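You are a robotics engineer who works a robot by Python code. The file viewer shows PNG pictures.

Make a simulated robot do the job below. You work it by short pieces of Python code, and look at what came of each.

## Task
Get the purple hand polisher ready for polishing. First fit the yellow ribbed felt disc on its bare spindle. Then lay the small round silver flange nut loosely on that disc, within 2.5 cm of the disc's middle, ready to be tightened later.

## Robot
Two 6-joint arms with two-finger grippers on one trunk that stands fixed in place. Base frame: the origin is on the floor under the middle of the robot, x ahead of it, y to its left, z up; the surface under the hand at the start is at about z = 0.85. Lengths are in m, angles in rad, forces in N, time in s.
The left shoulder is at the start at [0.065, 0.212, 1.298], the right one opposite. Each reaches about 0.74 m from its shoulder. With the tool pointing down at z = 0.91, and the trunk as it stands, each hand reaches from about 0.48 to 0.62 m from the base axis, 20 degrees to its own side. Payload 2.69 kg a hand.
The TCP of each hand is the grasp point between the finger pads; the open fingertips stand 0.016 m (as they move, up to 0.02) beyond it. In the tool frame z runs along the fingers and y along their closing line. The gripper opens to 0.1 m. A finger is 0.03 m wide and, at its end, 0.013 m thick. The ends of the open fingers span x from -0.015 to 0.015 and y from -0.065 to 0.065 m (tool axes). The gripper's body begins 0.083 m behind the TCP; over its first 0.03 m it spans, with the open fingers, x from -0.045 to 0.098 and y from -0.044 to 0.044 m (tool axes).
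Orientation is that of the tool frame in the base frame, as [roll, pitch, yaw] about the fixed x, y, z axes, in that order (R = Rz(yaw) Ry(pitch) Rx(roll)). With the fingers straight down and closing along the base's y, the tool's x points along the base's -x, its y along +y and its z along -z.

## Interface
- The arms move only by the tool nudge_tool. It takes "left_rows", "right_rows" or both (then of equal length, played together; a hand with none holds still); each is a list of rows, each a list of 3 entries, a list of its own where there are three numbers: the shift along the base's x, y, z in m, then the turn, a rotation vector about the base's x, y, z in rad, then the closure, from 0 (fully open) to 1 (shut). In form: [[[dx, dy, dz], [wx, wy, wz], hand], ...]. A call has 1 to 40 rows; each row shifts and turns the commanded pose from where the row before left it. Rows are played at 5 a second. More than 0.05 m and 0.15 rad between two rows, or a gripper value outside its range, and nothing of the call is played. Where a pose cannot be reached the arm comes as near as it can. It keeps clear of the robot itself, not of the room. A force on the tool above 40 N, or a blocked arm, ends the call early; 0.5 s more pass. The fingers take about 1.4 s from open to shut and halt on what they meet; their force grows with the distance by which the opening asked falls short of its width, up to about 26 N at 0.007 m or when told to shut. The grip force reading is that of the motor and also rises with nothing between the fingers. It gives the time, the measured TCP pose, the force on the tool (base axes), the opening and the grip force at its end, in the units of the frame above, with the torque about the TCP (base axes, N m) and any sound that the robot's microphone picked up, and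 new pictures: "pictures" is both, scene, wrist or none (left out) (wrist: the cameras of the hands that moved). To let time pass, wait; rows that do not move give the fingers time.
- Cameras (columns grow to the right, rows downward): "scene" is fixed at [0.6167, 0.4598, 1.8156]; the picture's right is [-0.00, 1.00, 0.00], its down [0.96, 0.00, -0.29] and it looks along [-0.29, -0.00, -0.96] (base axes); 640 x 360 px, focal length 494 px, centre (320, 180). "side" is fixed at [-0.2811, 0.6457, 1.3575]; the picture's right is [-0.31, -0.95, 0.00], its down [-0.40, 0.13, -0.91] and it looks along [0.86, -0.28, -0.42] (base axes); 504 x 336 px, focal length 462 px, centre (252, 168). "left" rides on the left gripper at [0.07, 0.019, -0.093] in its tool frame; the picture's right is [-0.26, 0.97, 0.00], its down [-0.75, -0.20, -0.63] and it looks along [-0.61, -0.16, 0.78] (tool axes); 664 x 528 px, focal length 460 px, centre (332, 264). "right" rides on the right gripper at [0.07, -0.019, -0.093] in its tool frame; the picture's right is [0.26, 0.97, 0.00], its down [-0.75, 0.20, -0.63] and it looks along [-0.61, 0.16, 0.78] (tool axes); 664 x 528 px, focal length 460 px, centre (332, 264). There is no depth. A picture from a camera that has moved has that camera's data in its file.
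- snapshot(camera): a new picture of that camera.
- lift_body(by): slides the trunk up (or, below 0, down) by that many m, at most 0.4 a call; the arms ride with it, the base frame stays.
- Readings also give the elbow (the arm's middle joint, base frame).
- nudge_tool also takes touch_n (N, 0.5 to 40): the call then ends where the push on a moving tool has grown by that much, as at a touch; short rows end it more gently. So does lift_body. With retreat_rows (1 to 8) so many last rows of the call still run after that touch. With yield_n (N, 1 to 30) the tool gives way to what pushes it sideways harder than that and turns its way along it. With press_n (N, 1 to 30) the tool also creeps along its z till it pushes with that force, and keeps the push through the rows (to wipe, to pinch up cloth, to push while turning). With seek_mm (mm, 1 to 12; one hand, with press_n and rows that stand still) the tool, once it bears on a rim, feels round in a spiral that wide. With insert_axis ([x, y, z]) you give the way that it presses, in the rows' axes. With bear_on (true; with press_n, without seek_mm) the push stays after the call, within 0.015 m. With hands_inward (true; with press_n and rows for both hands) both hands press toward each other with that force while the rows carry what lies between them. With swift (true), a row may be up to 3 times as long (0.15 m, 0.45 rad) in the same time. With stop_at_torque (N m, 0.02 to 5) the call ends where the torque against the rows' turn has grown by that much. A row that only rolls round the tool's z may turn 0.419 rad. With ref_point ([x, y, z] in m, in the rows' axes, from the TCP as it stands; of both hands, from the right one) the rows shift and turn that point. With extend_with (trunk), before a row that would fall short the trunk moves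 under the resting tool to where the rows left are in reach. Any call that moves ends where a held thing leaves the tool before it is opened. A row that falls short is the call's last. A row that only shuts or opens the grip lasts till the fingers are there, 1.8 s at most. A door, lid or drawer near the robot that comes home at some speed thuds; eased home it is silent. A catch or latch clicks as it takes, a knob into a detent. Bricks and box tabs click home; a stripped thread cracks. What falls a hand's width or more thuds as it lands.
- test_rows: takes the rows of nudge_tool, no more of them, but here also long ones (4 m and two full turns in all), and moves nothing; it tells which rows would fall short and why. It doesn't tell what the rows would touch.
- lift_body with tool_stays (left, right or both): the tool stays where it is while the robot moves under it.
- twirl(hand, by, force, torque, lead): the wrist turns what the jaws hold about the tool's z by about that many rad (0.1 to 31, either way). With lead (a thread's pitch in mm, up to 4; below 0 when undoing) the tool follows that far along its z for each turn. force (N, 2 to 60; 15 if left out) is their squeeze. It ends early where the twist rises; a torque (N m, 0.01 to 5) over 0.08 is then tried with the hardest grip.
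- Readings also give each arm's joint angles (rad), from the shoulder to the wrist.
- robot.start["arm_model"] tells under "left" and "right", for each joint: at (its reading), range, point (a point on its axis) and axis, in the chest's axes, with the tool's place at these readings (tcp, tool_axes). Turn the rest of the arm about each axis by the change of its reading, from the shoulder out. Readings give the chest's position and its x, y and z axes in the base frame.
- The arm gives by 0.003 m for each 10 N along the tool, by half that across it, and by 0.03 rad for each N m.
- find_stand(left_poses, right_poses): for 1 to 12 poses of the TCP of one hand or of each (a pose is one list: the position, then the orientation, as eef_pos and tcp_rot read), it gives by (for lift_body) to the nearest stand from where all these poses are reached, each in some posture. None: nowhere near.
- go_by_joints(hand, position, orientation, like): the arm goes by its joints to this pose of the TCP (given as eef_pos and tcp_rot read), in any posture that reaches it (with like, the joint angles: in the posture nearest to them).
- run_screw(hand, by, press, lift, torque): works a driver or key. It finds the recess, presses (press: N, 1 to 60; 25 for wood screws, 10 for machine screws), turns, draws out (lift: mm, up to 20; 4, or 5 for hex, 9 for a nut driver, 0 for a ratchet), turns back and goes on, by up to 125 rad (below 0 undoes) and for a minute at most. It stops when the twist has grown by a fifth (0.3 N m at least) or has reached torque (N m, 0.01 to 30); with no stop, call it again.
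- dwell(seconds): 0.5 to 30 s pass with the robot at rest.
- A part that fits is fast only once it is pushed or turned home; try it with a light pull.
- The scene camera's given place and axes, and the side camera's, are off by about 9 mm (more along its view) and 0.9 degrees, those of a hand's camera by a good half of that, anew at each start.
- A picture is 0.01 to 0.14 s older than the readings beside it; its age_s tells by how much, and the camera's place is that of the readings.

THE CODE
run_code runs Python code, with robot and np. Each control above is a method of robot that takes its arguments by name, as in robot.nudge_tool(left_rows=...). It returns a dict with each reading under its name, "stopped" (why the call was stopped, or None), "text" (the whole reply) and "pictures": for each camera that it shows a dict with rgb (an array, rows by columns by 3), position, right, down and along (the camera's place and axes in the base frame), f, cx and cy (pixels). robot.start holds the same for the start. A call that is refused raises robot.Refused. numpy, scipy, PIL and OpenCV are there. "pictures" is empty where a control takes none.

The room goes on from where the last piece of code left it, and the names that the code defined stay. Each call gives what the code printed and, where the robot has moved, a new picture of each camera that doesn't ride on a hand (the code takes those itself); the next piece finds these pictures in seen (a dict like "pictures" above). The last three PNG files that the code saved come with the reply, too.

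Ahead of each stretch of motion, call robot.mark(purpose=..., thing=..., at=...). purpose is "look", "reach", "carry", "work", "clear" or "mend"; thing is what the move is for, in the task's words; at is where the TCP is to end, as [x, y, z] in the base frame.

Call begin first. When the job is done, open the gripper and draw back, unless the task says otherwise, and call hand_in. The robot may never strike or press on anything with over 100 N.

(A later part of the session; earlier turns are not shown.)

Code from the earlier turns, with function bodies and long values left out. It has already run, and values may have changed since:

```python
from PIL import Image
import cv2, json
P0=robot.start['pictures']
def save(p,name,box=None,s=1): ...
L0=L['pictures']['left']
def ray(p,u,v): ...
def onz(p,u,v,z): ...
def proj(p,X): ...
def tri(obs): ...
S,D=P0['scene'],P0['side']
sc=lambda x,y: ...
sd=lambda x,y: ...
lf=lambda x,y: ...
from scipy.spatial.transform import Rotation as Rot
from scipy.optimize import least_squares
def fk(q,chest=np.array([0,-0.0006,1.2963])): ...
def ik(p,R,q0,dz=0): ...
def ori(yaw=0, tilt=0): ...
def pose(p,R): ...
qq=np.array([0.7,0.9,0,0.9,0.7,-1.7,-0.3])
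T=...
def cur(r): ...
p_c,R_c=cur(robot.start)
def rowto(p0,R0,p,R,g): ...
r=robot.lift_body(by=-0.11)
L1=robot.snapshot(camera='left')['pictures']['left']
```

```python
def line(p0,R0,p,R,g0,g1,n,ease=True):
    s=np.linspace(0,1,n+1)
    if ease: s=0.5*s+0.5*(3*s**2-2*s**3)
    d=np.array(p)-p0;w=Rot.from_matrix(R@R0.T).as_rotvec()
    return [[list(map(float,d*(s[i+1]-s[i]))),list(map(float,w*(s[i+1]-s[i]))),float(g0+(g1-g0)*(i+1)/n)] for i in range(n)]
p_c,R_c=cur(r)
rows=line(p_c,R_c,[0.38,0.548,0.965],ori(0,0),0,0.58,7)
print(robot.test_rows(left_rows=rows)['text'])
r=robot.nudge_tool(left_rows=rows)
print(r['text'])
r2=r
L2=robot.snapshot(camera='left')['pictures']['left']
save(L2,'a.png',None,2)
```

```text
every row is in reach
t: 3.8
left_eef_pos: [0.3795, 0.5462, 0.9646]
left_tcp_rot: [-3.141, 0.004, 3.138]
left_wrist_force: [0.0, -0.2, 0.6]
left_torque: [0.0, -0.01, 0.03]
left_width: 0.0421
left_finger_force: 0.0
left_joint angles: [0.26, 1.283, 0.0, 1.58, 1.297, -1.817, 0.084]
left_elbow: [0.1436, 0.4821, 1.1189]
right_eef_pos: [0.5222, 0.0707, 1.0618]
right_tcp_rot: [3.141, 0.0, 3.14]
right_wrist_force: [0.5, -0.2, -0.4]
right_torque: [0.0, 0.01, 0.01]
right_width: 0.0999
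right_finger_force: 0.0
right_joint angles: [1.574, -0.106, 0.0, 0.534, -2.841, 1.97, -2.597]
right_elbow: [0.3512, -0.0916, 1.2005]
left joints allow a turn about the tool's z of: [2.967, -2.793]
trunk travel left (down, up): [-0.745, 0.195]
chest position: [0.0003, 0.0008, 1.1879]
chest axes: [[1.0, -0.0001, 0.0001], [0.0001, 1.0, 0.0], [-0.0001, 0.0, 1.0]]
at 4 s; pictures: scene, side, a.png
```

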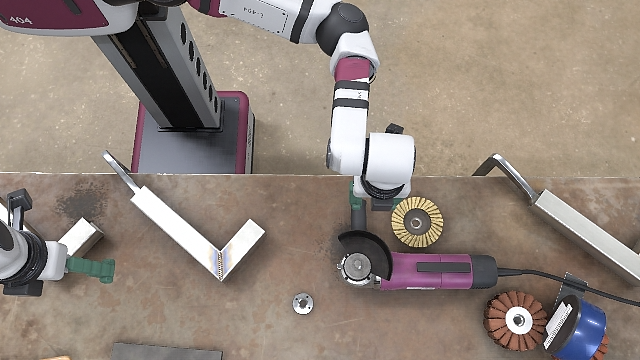

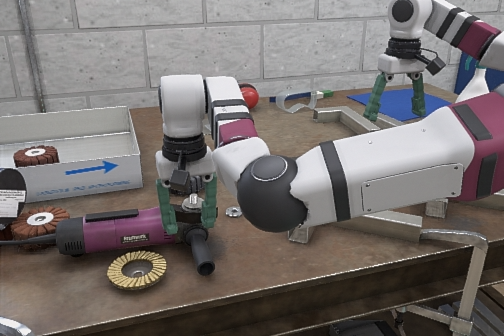

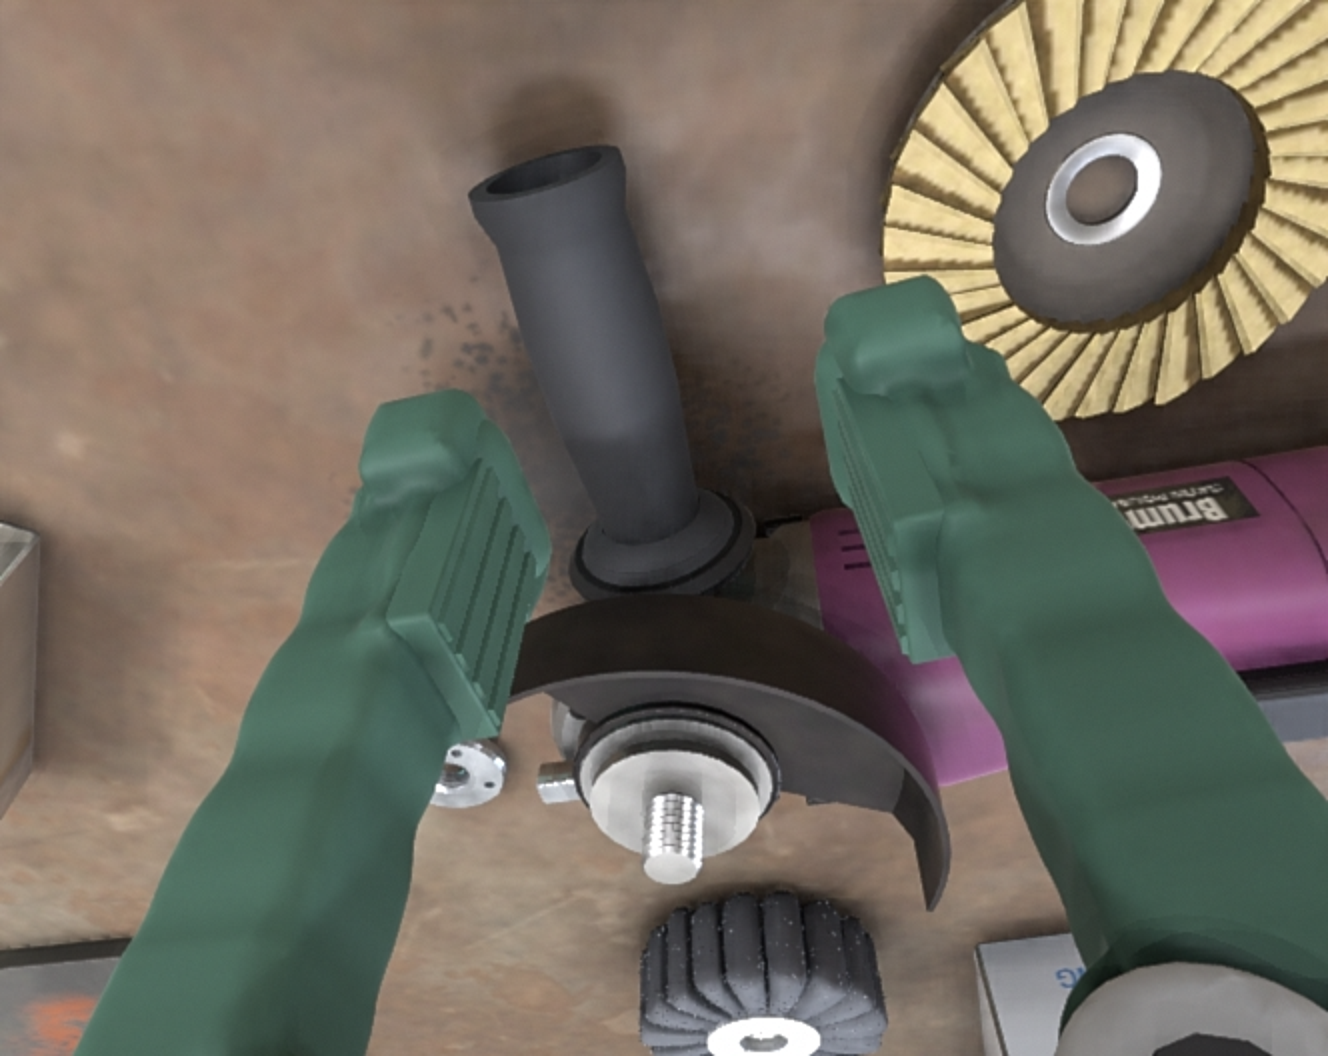

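```python
save(L2,'a.png',(420,0,664,230),5)
save(L2,'b.png',(200,280,490,470),5)
save(S,'c.png',(190,180,460,330),5)
```

```text
at 4 s; pictures: a.png, b.png, c.png
```

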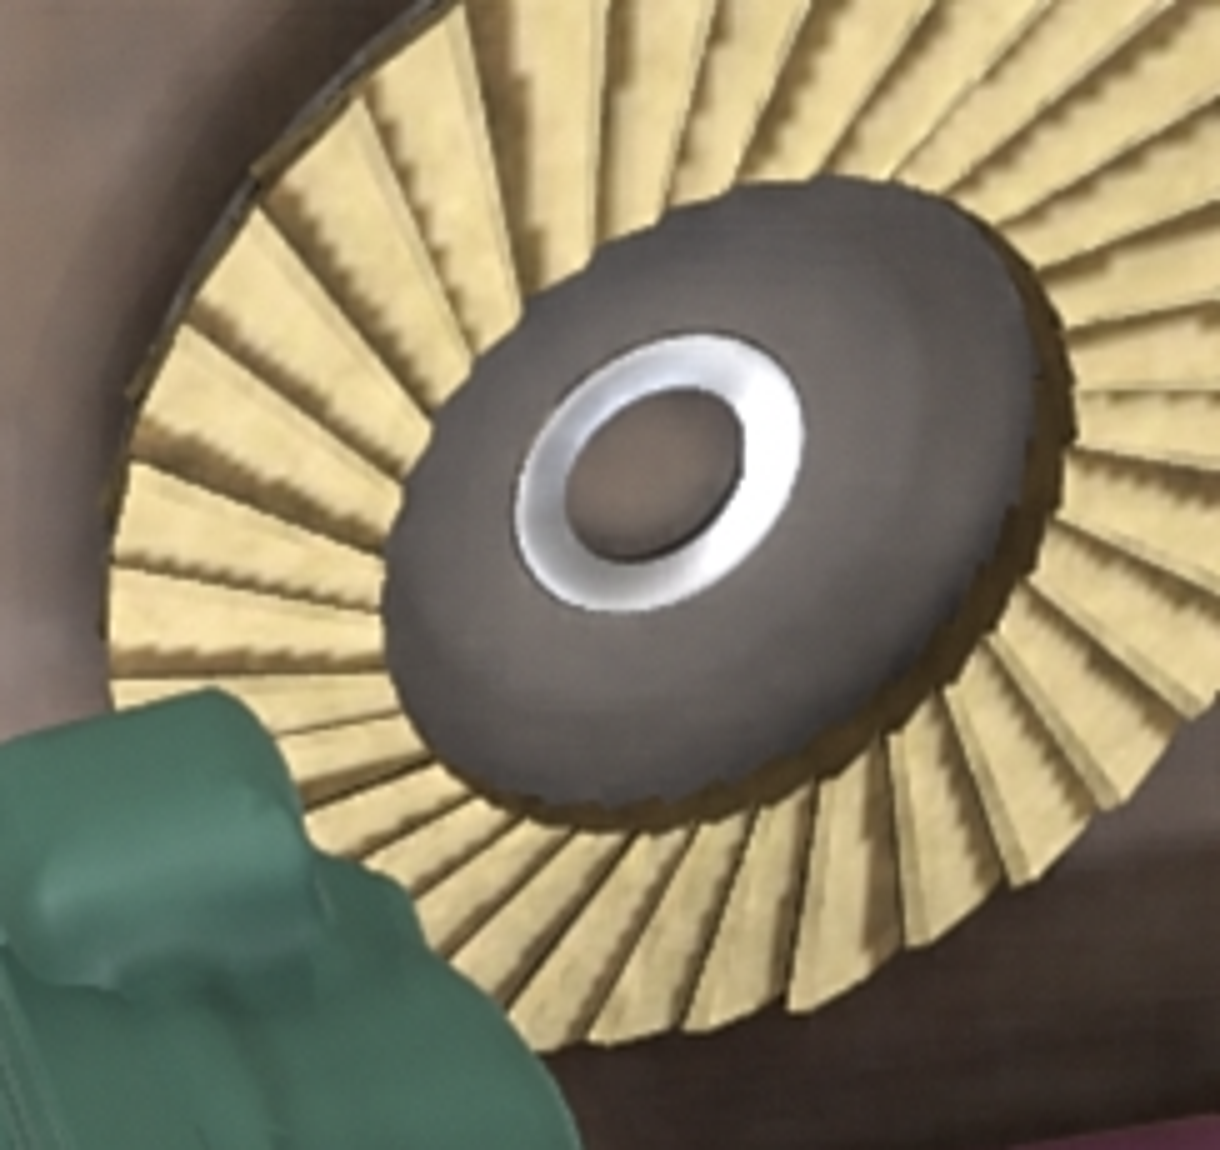

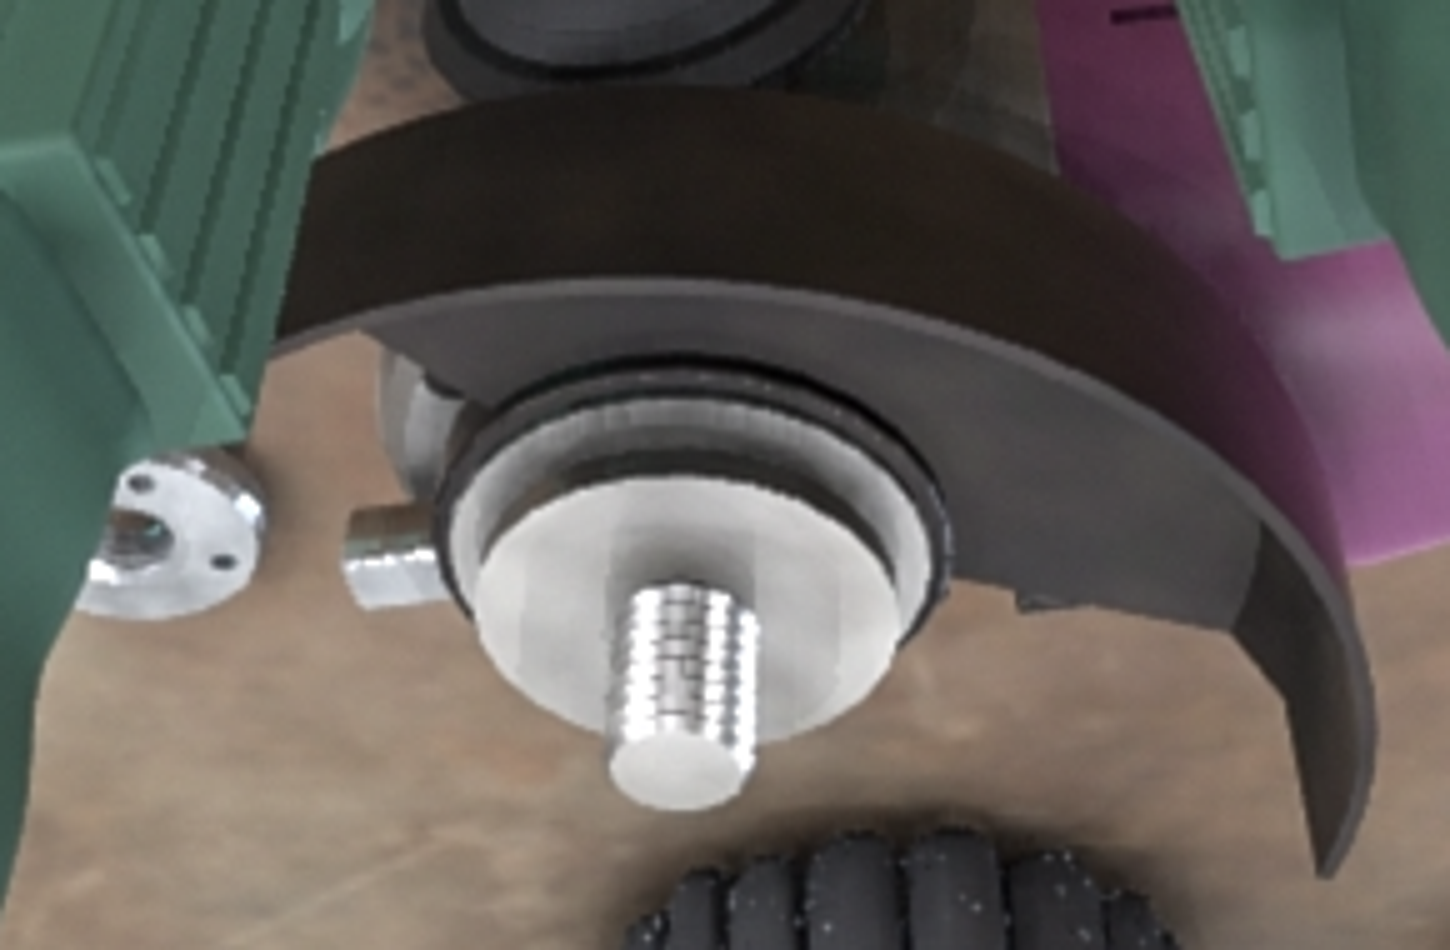

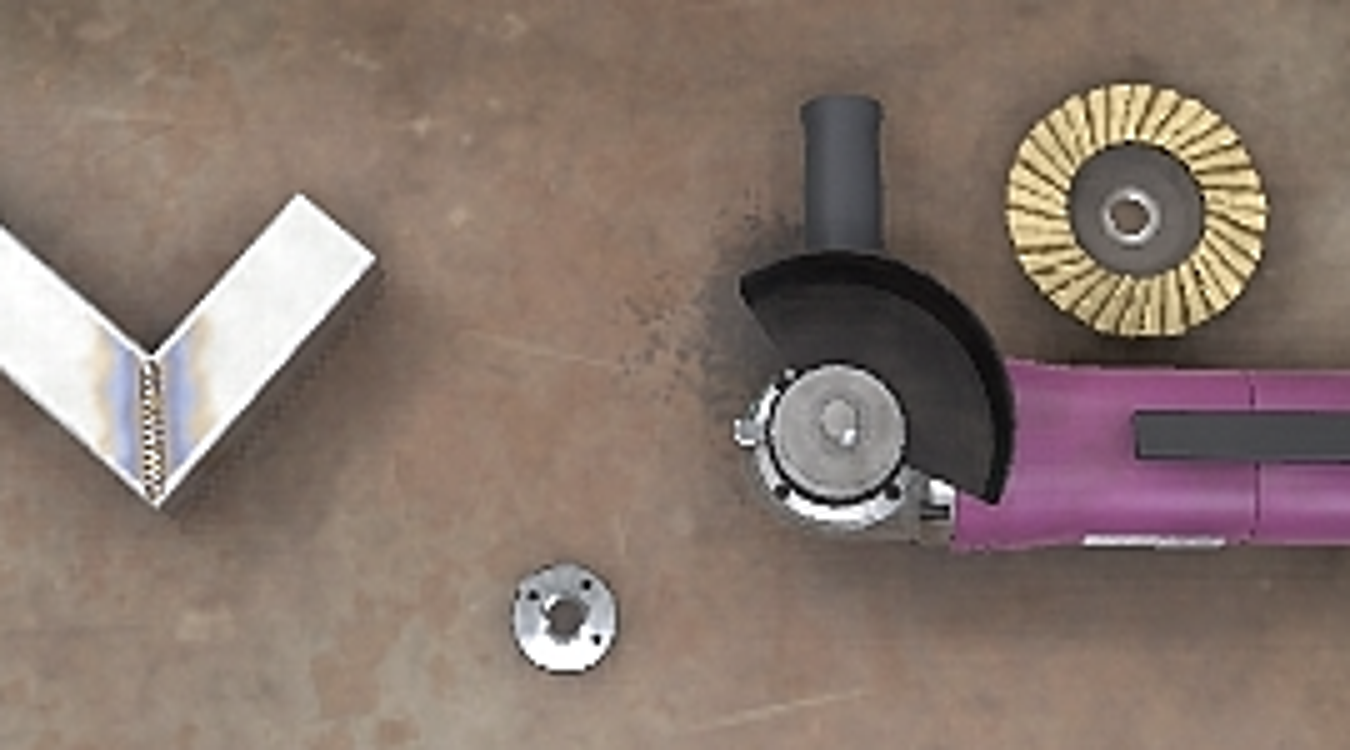

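```python
cams={'S':S,'D':D,'L0':L0,'L1':L1,'L2':L2}
def c_(box,s): return lambda x,y:(box[0]+x/s,box[1]+y/s)
s5=c_((190,180),5); d8=c_((95,185),8); d3=c_((0,0),3); l0=c_((0,0),1.5); l1=c_((0,0),2); l2a=c_((420,0),5); l2b=c_((200,280),5); s25=c_((0,0),2.5)
obs={
 'nut':{'S':s5(565,618),'D':d8(1118,207),'L0':l0(611,431),'L1':l1(850,758),'L2':l2b(130,538)},
 'nh1':{'S':s5(586,585),'L0':l0(620,416),'L1':l1(867,739),'L2':l2b(139,484)},
 'nh2':{'S':s5(596,639),'L0':l0(631,438),'L1':l1(883,769),'L2':l2b(224,562)},
 'spin':{'S':s5(839,418),'D':d8(789,80),'L2':l2b(677,771)},
 'flange':{'S':s5(838,427),'D':d8(790,138),'L2':l2b(686,606)},
 'hole':{'S':s5(1130,215),'D':d8(343,712),'L2':l2a(657,474)},
 'hend':{'D':d8(890,666),'L0':c_((460,0),4)(252,232),'L2':l1(546,172)},
 'guard':{'S':s5(1000,503),'L2':l2b(1325,878)},
 't1':{'S':s5(300,194),'D':d3(923,680),'L0':l0(369,291),'L1':l1(439,586)},
 't2':{'S':s5(376,257),'D':d3(865,667),'L0':l0(441,318),'L1':l1(562,625)},
 't3':{'S':s5(157,508),'D':d3(918,589),'L0':l0(369,470),'L1':l1(449,836)},
 'p1':{'S':s25(557,879),'D':d3(848,550),'L0':l0(441,553),'L1':l1(573,922)},
}
def adj(p,x):
    # x: shift (cam axes), rotvec (cam axes)
    Rm=np.array([p['right'],p['down'],p['along']]).T
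    U,_,Vt=np.linalg.svd(Rm);Rm=U@Vt
    R2=Rm@Rot.from_rotvec(x[3:]).as_matrix()
    q=dict(p);q['position']=p['position']+Rm@x[:3];q['right'],q['down'],q['along']=R2.T
    return q
def BA(cams,obs,extra=None):
    names=list(obs);hn=[c for c in cams if c[0]=='L']
    X0=np.array([tri([(cams[c],*uv) for c,uv in obs[n].items()])[0] for n in names])
    def unpack(x):
        C={'S':adj(cams['S'],x[0:6]),'D':adj(cams['D'],x[6:12])}
        for i,c in enumerate(hn): C[c]=adj(cams[c],x[12:18]+x[18+6*i:24+6*i])
        return C,dict(zip(names,x[18+6*len(hn):].reshape(-1,3)))
    def f(x):
        C,X=unpack(x);res=[]
        for n in names:
            for c,uv in obs[n].items(): res+=list((proj(C[c],X[n])-uv)/(0.4 if c in 'SD' else 0.7))
        sg=np.r_[[.006]*3,[.01]*3,[.006]*3,[.01]*3,[.003]*3,[.006]*3,([.0008]*3+[.002]*3)*len(hn)]
        res+=list(x[:len(sg)]/sg)
        if extra: res+=list(extra(x,C,X))
        return np.array(res)
    s=least_squares(f,np.r_[np.zeros(18+6*len(hn)),X0.ravel()],x_scale=0.01)
    C,X=unpack(s.x)
    cov=np.linalg.inv(s.jac.T@s.jac);sd_=np.sqrt(np.diag(cov))
    for i,n in enumerate(names): print(n,np.round(X[n],4),np.round(sd_[18+6*len(hn)+3*i:][:3],4),{c:np.round(proj(C[c],X[n])-uv,1).tolist() for c,uv in obs[n].items()})
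    print(np.round(s.x[:18].reshape(3,6),4),s.cost)
    return C,X,s.x
C,X,xb=BA(cams,obs)
def circ(p,pts,z):
    Pn=np.array([onz(p,u,v,z) for u,v in pts])[:,:2]
    A=np.c_[2*Pn,np.ones(len(Pn))];s=np.linalg.lstsq(A,(Pn**2).sum(1),rcond=None)[0]
    rr=np.sqrt(s[2]+s[0]**2+s[1]**2)
    return np.round(s[:2],4),round(rr,4),round(np.std(np.linalg.norm(Pn-s[:2],axis=1)),5)
inner=[l2a(*a) for a in [(383,590),(403,485),(475,355),(595,250),(735,185),(890,180),(1030,262),(1076,440),(1028,580),(943,688),(815,782),(695,826),(575,828),(442,765)]]
outer=[l2a(*a) for a in [(465,5),(355,97),(258,207),(185,325),(132,463),(113,567),(111,680),(590,1044),(687,1032),(790,1012),(908,948),(1015,885),(1107,808),(1190,718)]]
hole=[l2a(*a) for a in [(566,500),(590,430),(690,386),(745,440),(715,520),(630,563)]]
ringo=[l2a(*a) for a in [(515,515),(560,400),(700,334),(804,430),(750,550),(615,610)]]
for z in (0.85,0.855,0.86,0.865,0.87):
    print(z,'in',circ(C['L2'],inner,z),'out',circ(C['L2'],outer,z),'hole',circ(C['L2'],hole,z),'ring',circ(C['L2'],ringo,z))
```

```text
nut [0.5609 0.4197 0.8537] [0.0034 0.0032 0.0037] {'S': [0.0, 0.1], 'D': [-0.1, 0.1], 'L0': [0.3, 0.3], 'L1': [0.1, 0.3], 'L2': [-0.5, -0.6]}
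nh1 [0.5483 0.4273 0.8553] [0.0034 0.0032 0.0036] {'S': [-0.0, -0.2], 'L0': [0.3, 0.4], 'L1': [-0.4, 0.1], 'L2': [0.3, -0.2]}
nh2 [0.5686 0.4315 0.8553] [0.0034 0.0032 0.0037] {'S': [0.0, 0.1], 'L0': [0.3, 0.0], 'L1': [-0.0, -0.2], 'L2': [-0.3, 0.1]}
spin [0.4969 0.518  0.9424] [0.0031 0.0029 0.0032] {'S': [-0.0, -0.0], 'D': [0.1, -0.3], 'L2': [0.1, -0.2]}
flange [0.4977 0.5187 0.9249] [0.0031 0.003  0.0032] {'S': [-0.0, -0.0], 'D': [0.0, 0.3], 'L2': [0.1, 0.2]}
hole [0.4041 0.6409 0.8518] [0.0031 0.0031 0.0036] {'S': [-0.0, 0.0], 'D': [-0.0, -0.0], 'L2': [0.0, -0.0]}
hend [0.3652 0.5268 0.8658] [0.003  0.0029 0.0034] {'D': [-0.4, -0.0], 'L0': [-0.3, -0.7], 'L2': [-0.1, 0.4]}
guard [0.5262 0.5729 0.945 ] [0.0032 0.003  0.0032] {'S': [-0.1, 0.0], 'L2': [0.1, -0.0]}
t1 [0.4051 0.3169 0.8866] [0.0032 0.0031 0.0035] {'S': [0.2, 0.0], 'D': [0.1, 0.0], 'L0': [0.5, 0.3], 'L1': [-0.4, -0.1]}
t2 [0.4293 0.3466 0.8871] [0.0032 0.0031 0.0034] {'S': [-0.0, -0.2], 'D': [0.4, 0.3], 'L0': [-0.5, 0.2], 'L1': [0.8, 0.3]}
t3 [0.524  0.269  0.8855] [0.0034 0.0033 0.0036] {'S': [-0.1, 0.1], 'D': [-0.3, -0.6], 'L0': [-0.4, -0.5], 'L1': [0.1, -0.4]}
p1 [0.6472 0.2744 0.8572] [0.0038 0.0035 0.004 ] {'S': [0.1, 0.0], 'D': [-0.1, 0.2], 'L0': [-0.3, 0.0], 'L1': [0.0, 0.2]}
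[[-0.0028 -0.0024  0.0023  0.0058 -0.0054 -0.    ]
 [-0.0018 -0.0011 -0.0066  0.0036 -0.0055 -0.001 ]
 [ 0.0004  0.001   0.0016  0.0036  0.0028 -0.001 ]] 12.33410619966952
0.85 in (array([0.4118, 0.6471]), np.float64(0.0298), np.float64(0.00014)) out (array([0.4125, 0.6464]), np.float64(0.0538), np.float64(0.00032)) hole (array([0.405 , 0.6413]), np.float64(0.0077), np.float64(0.00012)) ring (array([0.4052, 0.6416]), np.float64(0.0122), np.float64(9e-05))
0.855 in (array([0.4094, 0.6451]), np.float64(0.029), np.float64(0.00014)) out (array([0.41  , 0.6444]), np.float64(0.0525), np.float64(0.00032)) hole (array([0.4028, 0.6395]), np.float64(0.0076), np.float64(0.00011)) ring (array([0.4029, 0.6397]), np.float64(0.0119), np.float64(9e-05))
0.86 in (array([0.407 , 0.6431]), np.float64(0.0283), np.float64(0.00014)) out (array([0.4076, 0.6425]), np.float64(0.0512), np.float64(0.00031)) hole (array([0.4005, 0.6376]), np.float64(0.0074), np.float64(0.00011)) ring (array([0.4007, 0.6379]), np.float64(0.0116), np.float64(9e-05))
0.865 in (array([0.4045, 0.6412]), np.float64(0.0276), np.float64(0.00013)) out (array([0.4051, 0.6405]), np.float64(0.0499), np.float64(0.0003)) hole (array([0.3982, 0.6358]), np.float64(0.0072), np.float64(0.00011)) ring (array([0.3984, 0.636 ]), np.float64(0.0113), np.float64(8e-05))
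0.87 in (array([0.4021, 0.6392]), np.float64(0.0269), np.float64(0.00013)) out (array([0.4027, 0.6385]), np.float64(0.0486), np.float64(0.00029)) hole (array([0.396 , 0.6339]), np.float64(0.007), np.float64(0.0001)) ring (array([0.3961, 0.6342]), np.float64(0.0111), np.float64(8e-05))
at 4 s; pictures: none, as the robot has not moved
```

```python
S2=robot.snapshot(camera='scene')['pictures']['scene'];D2=robot.snapshot(camera='side')['pictures']['side']
save(S2,'a.png',(40,235,130,300),12)
im=Image.new('RGB',(1500,800))
im.paste(Image.fromarray(D['rgb']).crop((230,90,340,170)).resize((880,640),Image.BICUBIC),(0,0))
im.paste(Image.fromarray(D2['rgb']).crop((150,160,225,245)).resize((600,680),Image.BICUBIC),(890,0))
im.save('b.png')
save(L2,'c.png',(160,120,540,390),4)
```

```text
at 4 s; pictures: a.png, b.png, c.png
```

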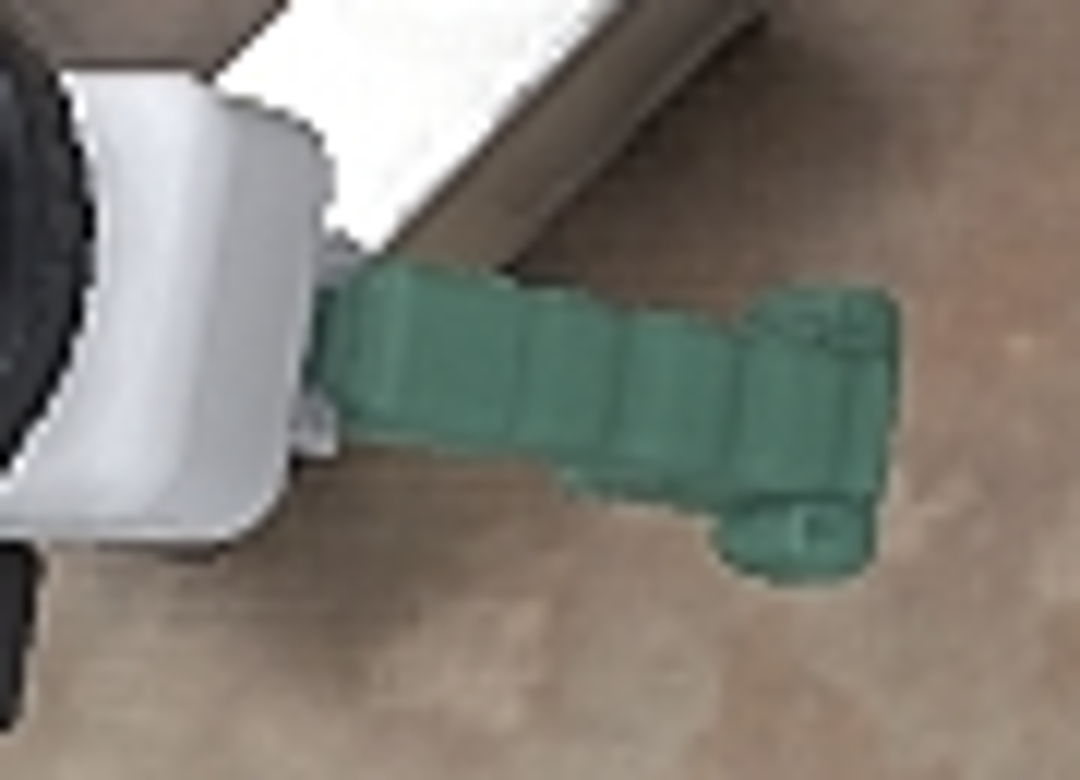

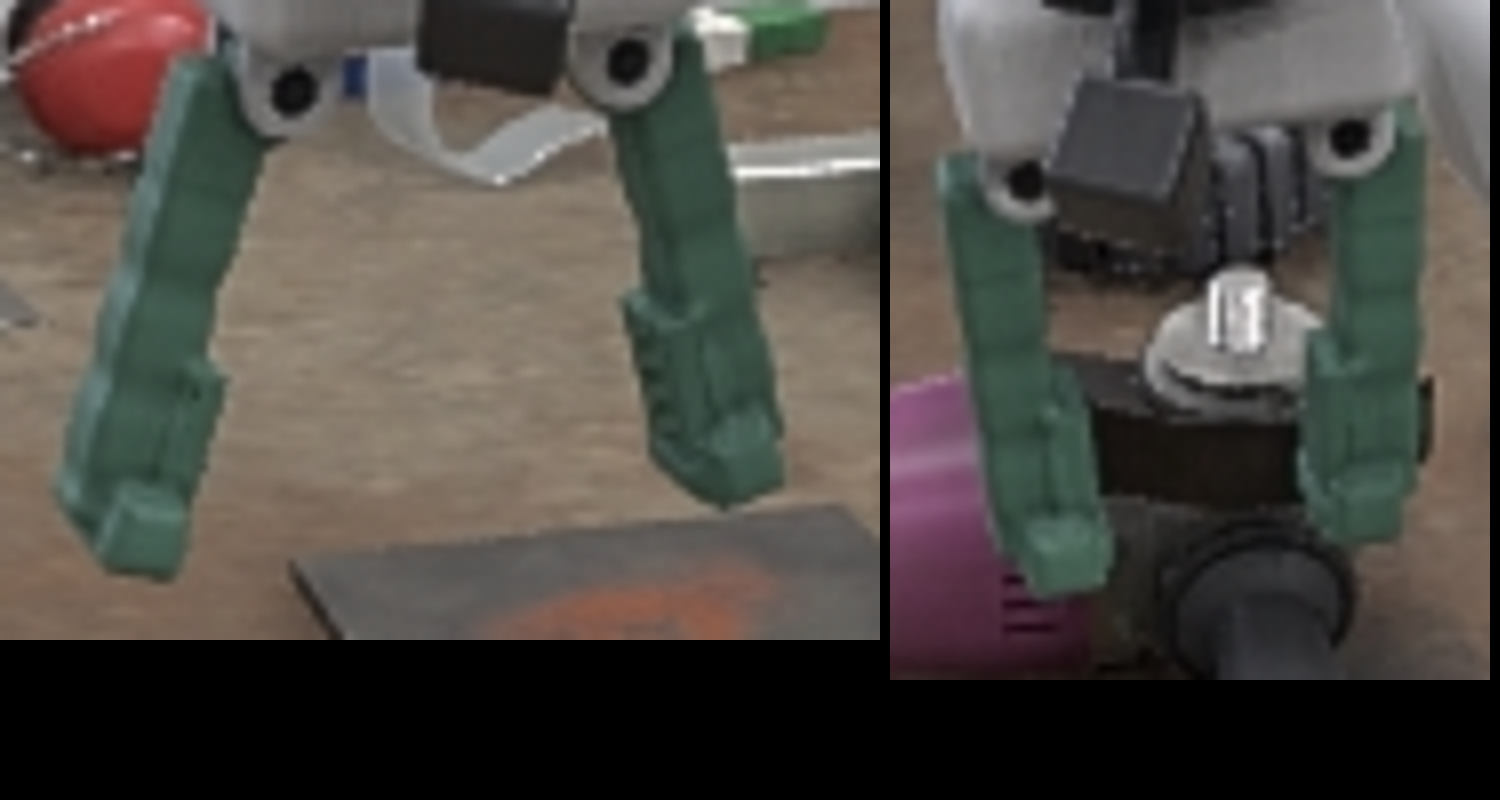

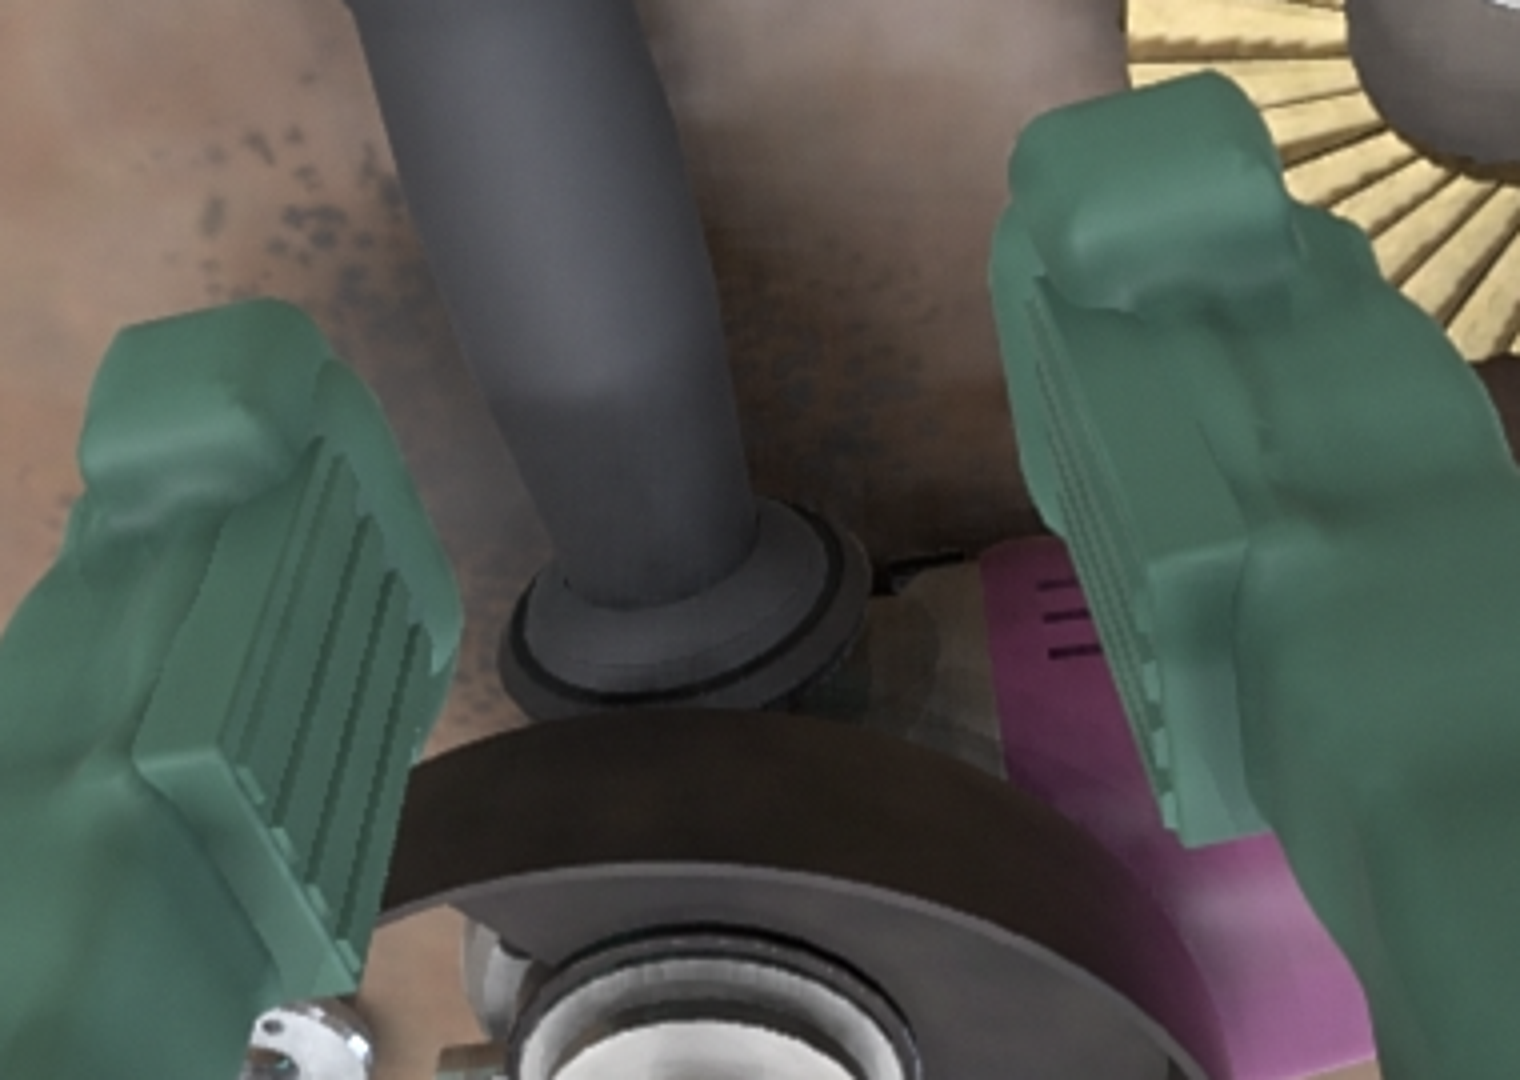

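```python
def intool(pic,r):
    p,R=cur(r);q=dict(pic)
    q['position']=R.T@(pic['position']-p)
    for k in('right','down','along'): q[k]=R.T@pic[k]
    return q
for pic,rr in((L0,robot.start),(L2,r2)):
    t=intool(pic,rr);print([np.round(t[k],4) for k in('position','right','down','along')])
Tn=dict(L2);Tn['position']=np.array([0.07,0.019,-0.093])
t=intool(L2,r2)
for k in('right','down','along'):Tn[k]=t[k]
f4=c_((160,120),4)
pairs={'padtop_near':(f4(215,750),f4(1152,568)),'padtop_far':(f4(357,990),f4(1186,845)),
 'padback_near':(f4(133,757),f4(1246,541)),
 'open_near':(l1(272,650),l1(1087,487)),'open_far':(l1(362,764),l1(1086,641)),'open_back':(l1(232,660),l1(1142,485)),
 'rib_end':(f4(322,440),f4(1036,285)),'lug_in':(f4(283,300),f4(1025,128)),'lug_out':(f4(120,328),f4(1215,72)),'tipfar':(f4(462,612),f4(1040,515)),'tipnear':(f4(372,390),f4(992,255))}
def sym(T,a,b):
    f=lambda X:np.r_[proj(T,X*[1,-1,1])-a,proj(T,X)-b]
    s=least_squares(f,[0.01,0.02,0.0],x_scale=0.01);return np.round(s.x,4),np.round(s.fun,1)
for nm,T_ in(('nominal',Tn),('BA',adj(Tn,xb[12:18]))):
    print(nm)
    for k,(a,b) in pairs.items(): print('  ',k,*sym(T_,np.array(a),np.array(b)))
```

```text
[array([ 0.0691,  0.0191, -0.0917]), array([-2.586e-01,  9.660e-01, -3.000e-04]), array([-0.7494, -0.2009, -0.6308]), array([-0.6095, -0.1629,  0.7759])]
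[array([ 0.0692,  0.0198, -0.0921]), array([-0.2561,  0.9666,  0.0014]), array([-0.7504, -0.198 , -0.6305]), array([-0.6092, -0.1625,  0.7761])]
nominal
   padtop_near [ 0.0041  0.0271 -0.0163] [ 0.1  0.4 -0.1 -0.3]
   padtop_far [-0.018   0.0268 -0.0167] [-0.  -0.3  0.   0.3]
   padback_near [ 0.0045  0.0321 -0.0161] [ 0.1  0.6 -0.1 -0.5]
   open_near [ 0.0051  0.0462 -0.0178] [-0.1 -0.7  0.1  0.6]
   open_far [-0.0193  0.047  -0.0167] [ 0.   0.2 -0.  -0.2]
   open_back [ 0.0049  0.0512 -0.0186] [ 0.2  0.8 -0.1 -0.7]
   rib_end [0.0044 0.0253 0.014 ] [ 0.1  0.7 -0.1 -0.6]
   lug_in [0.0116 0.0268 0.0222] [ 0.1  0.6 -0.1 -0.6]
   lug_out [0.012  0.0396 0.023 ] [ 0.2  0.8 -0.2 -0.7]
   tipfar [-0.0181  0.0231  0.0191] [ 0.5  2.6 -0.5 -2.5]
   tipnear [0.003  0.0231 0.0214] [ 0.2  0.8 -0.2 -0.7]
BA
   padtop_near [ 0.0015  0.0275 -0.0143] [ 0.1  0.3 -0.1 -0.3]
   padtop_far [-0.0211  0.0273 -0.0145] [-0.  -0.3  0.   0.2]
   padback_near [ 0.0019  0.0326 -0.0141] [ 0.1  0.5 -0.1 -0.5]
   open_near [ 0.0023  0.0469 -0.0157] [-0.1 -0.7  0.1  0.6]
   open_far [-0.0227  0.0479 -0.0143] [ 0.   0.3 -0.  -0.2]
   open_back [ 0.0021  0.052  -0.0164] [ 0.1  0.8 -0.1 -0.6]
   rib_end [0.0017 0.0257 0.0168] [ 0.1  0.6 -0.1 -0.5]
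   lug_in [0.009  0.0272 0.0251] [ 0.1  0.5 -0.1 -0.5]
   lug_out [0.0093 0.0403 0.026 ] [ 0.1  0.6 -0.1 -0.6]
   tipfar [-0.0215  0.0235  0.0224] [ 0.5  2.6 -0.5 -2.5]
   tipnear [0.0003 0.0235 0.0244] [ 0.2  0.7 -0.2 -0.7]
at 4 s; pictures: none, as the robot has not moved
```

```python
robot.mark(purpose='reach',thing='yellow ribbed felt disc',at=[0.404,0.6035,0.876])
p_c,R_c=cur(r)
rows=line(p_c,R_c,[0.404,0.6035,0.905],ori(0,0),0.58,0.63,5)
print(robot.test_rows(left_rows=rows)['text'])
r=robot.nudge_tool(left_rows=rows)
print(r['text'])
r3=r
L3=robot.snapshot(camera='left')['pictures']['left']
save(L3,'a.png',None,2)
save(L3,'b.png',(260,0,640,300),4)
```

```text
every row is in reach
t: 6.1
left_eef_pos: [0.4053, 0.604, 0.9067]
left_tcp_rot: [3.14, -0.001, -3.139]
left_wrist_force: [1.0, 0.4, -0.7]
left_torque: [0.01, -0.05, 0.03]
left_width: 0.0368
left_finger_force: 0.1
left_joint angles: [0.552, 1.037, 0.0, 0.951, 0.888, -1.745, -0.367]
left_elbow: [0.2139, 0.4419, 1.0853]
right_eef_pos: [0.5224, 0.0708, 1.0617]
right_tcp_rot: [3.141, 0.0, 3.14]
right_wrist_force: [-0.9, -0.4, 0.5]
right_torque: [-0.03, 0.0, -0.02]
right_width: 0.0999
right_finger_force: 0.1
right_joint angles: [1.574, -0.106, 0.0, 0.534, -2.841, 1.97, -2.597]
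right_elbow: [0.3512, -0.0916, 1.2005]
left joints allow a turn about the tool's z of: [2.618, -3.316]
trunk travel left (down, up): [-0.745, 0.195]
chest position: [0.0005, 0.001, 1.1879]
chest axes: [[1.0, 0.0, -0.0002], [0.0, 1.0, -0.0002], [0.0002, 0.0002, 1.0]]
at 6 s; pictures: scene, side, a.png, b.png
```

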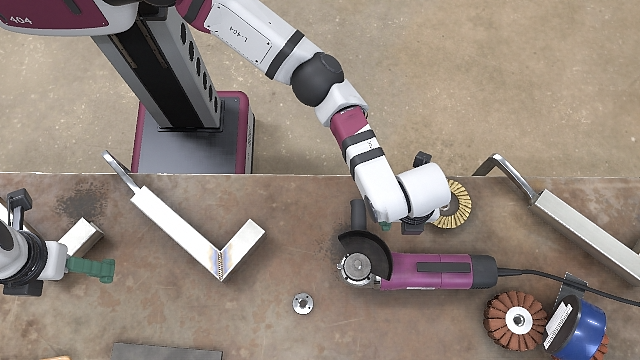

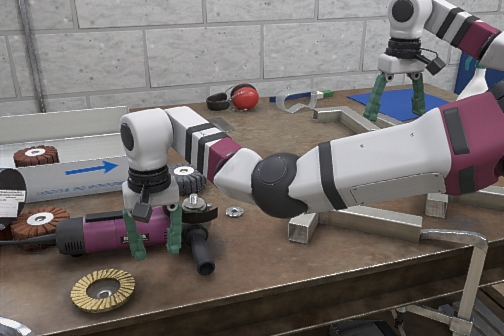

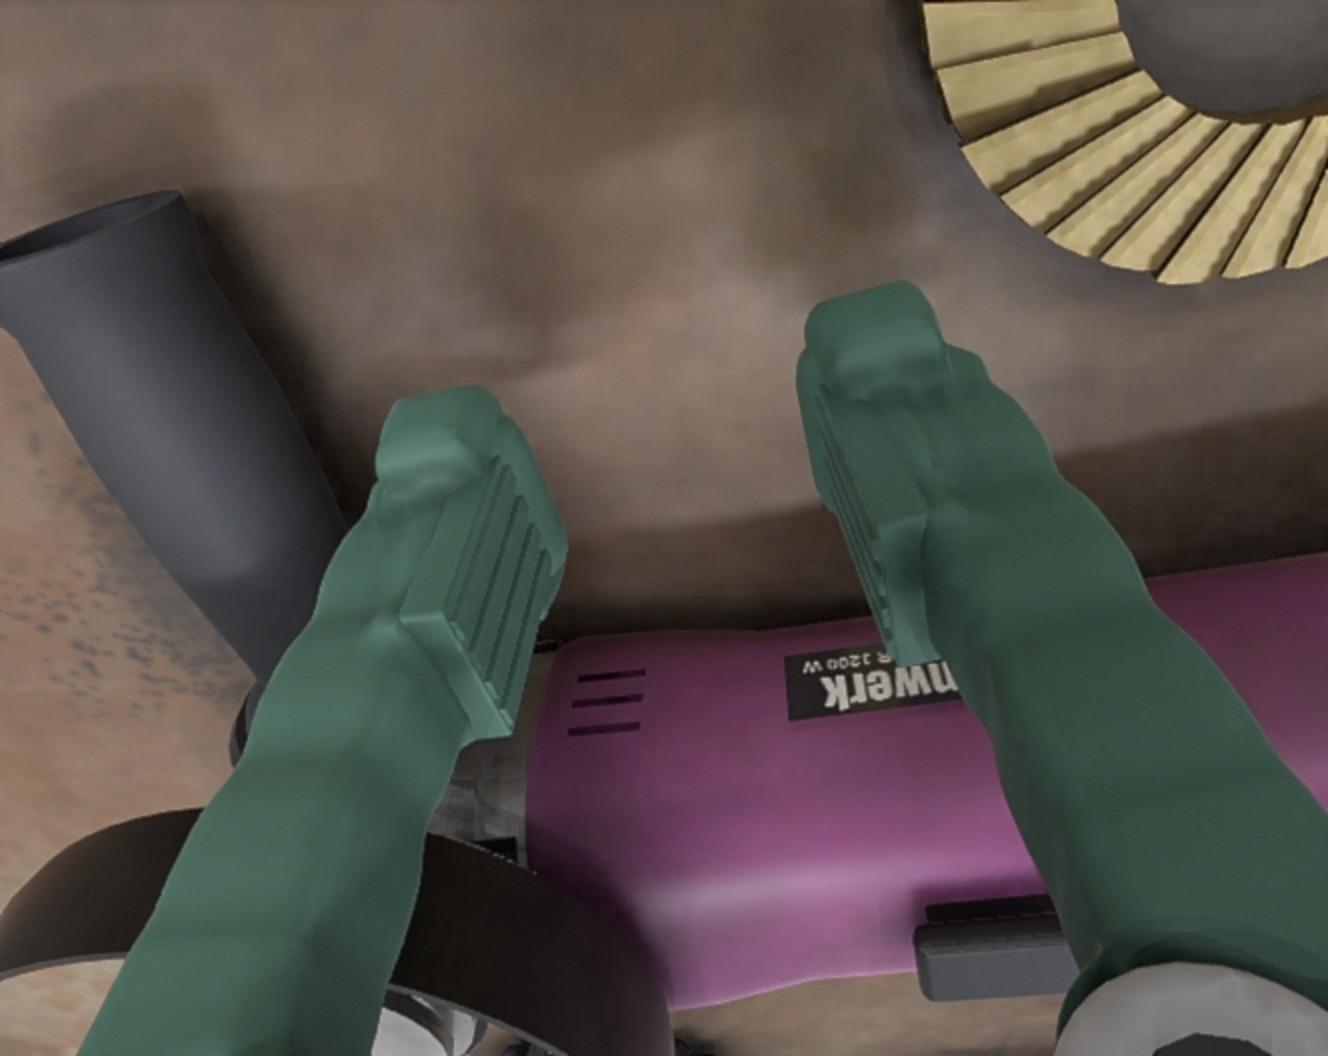

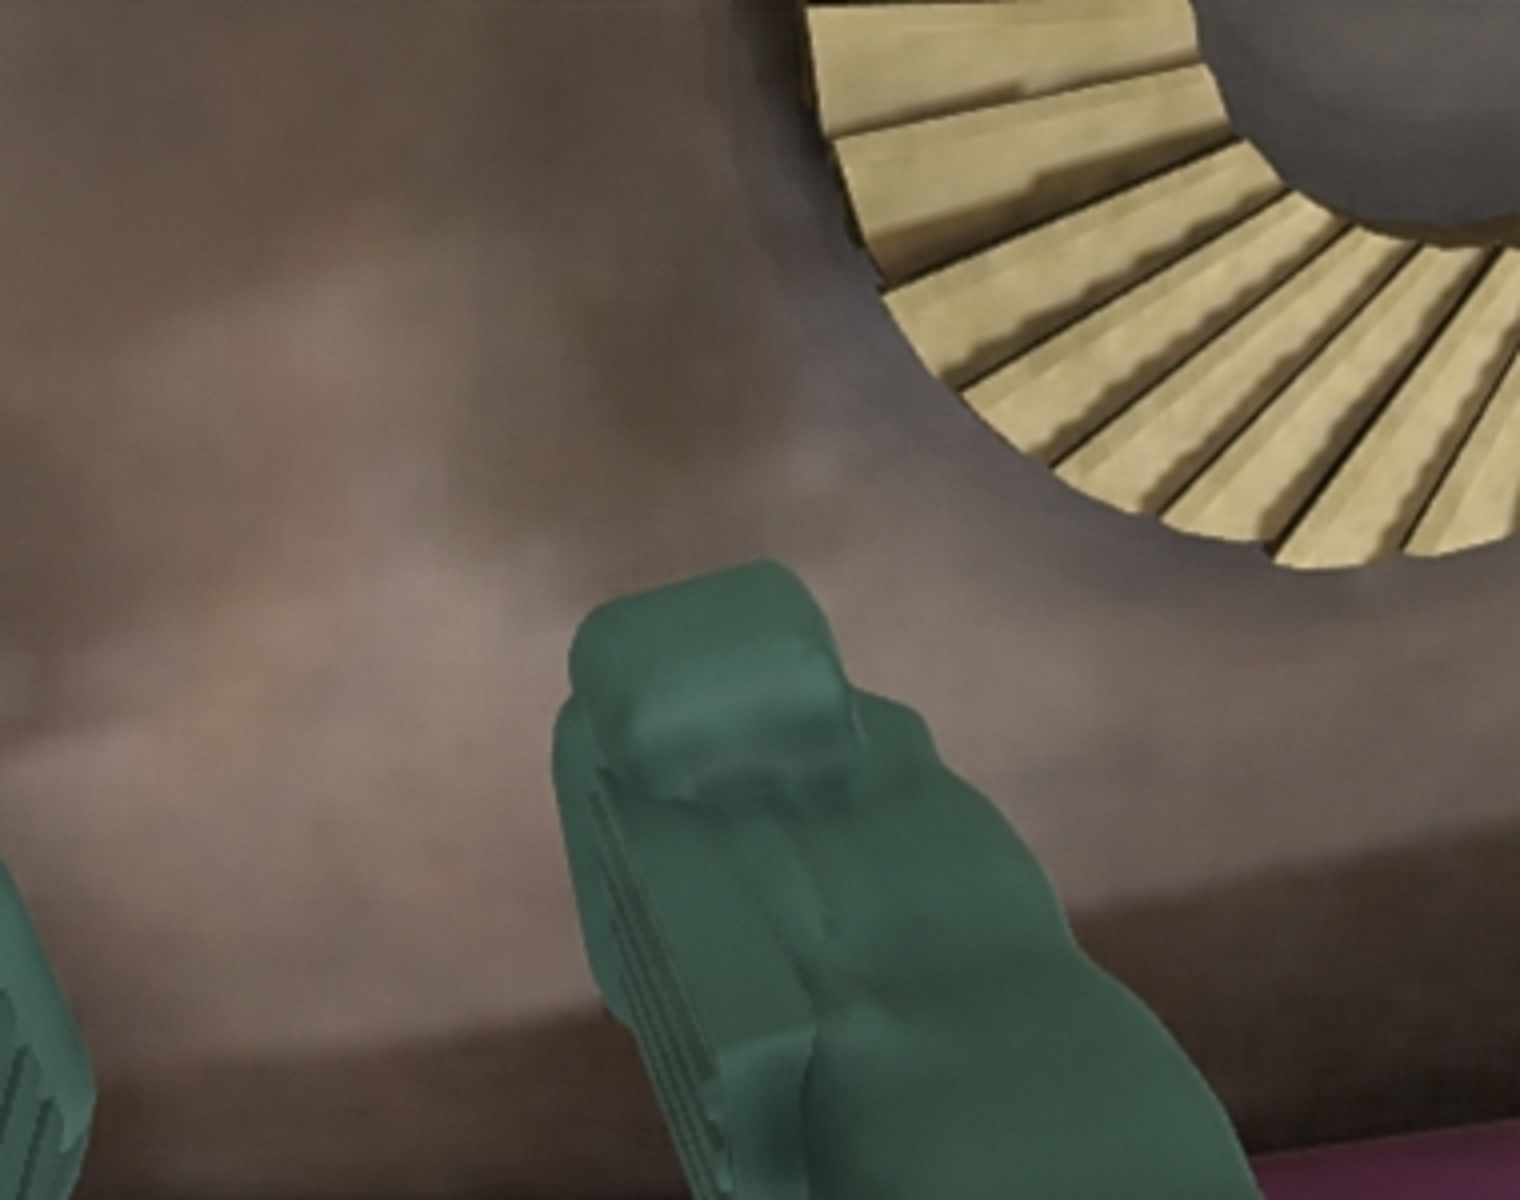

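```python
S3=robot.snapshot(camera='scene')['pictures']['scene'];D3=robot.snapshot(camera='side')['pictures']['side']
print(np.abs(S3['rgb'].astype(float)-seen['scene']['rgb'])[170:240,410:480].mean(),np.abs(S3['rgb'].astype(float)-seen['scene']['rgb'])[270:340,100:200].mean())
save(S3,'a.png',(330,150,530,310),6)
save(D3,'b.png',(55,215,215,330),8)
df=np.abs(cv2.GaussianBlur(S3['rgb'],(3,3),0).astype(float)-cv2.GaussianBlur(S['rgb'],(3,3),0)).max(2)
save(np.clip(df*4,0,255).astype(np.uint8),'c.png',None,2)
```

```text
0.8340816326530612 0.8439523809523809
at 6 s; pictures: a.png, b.png, c.png
```

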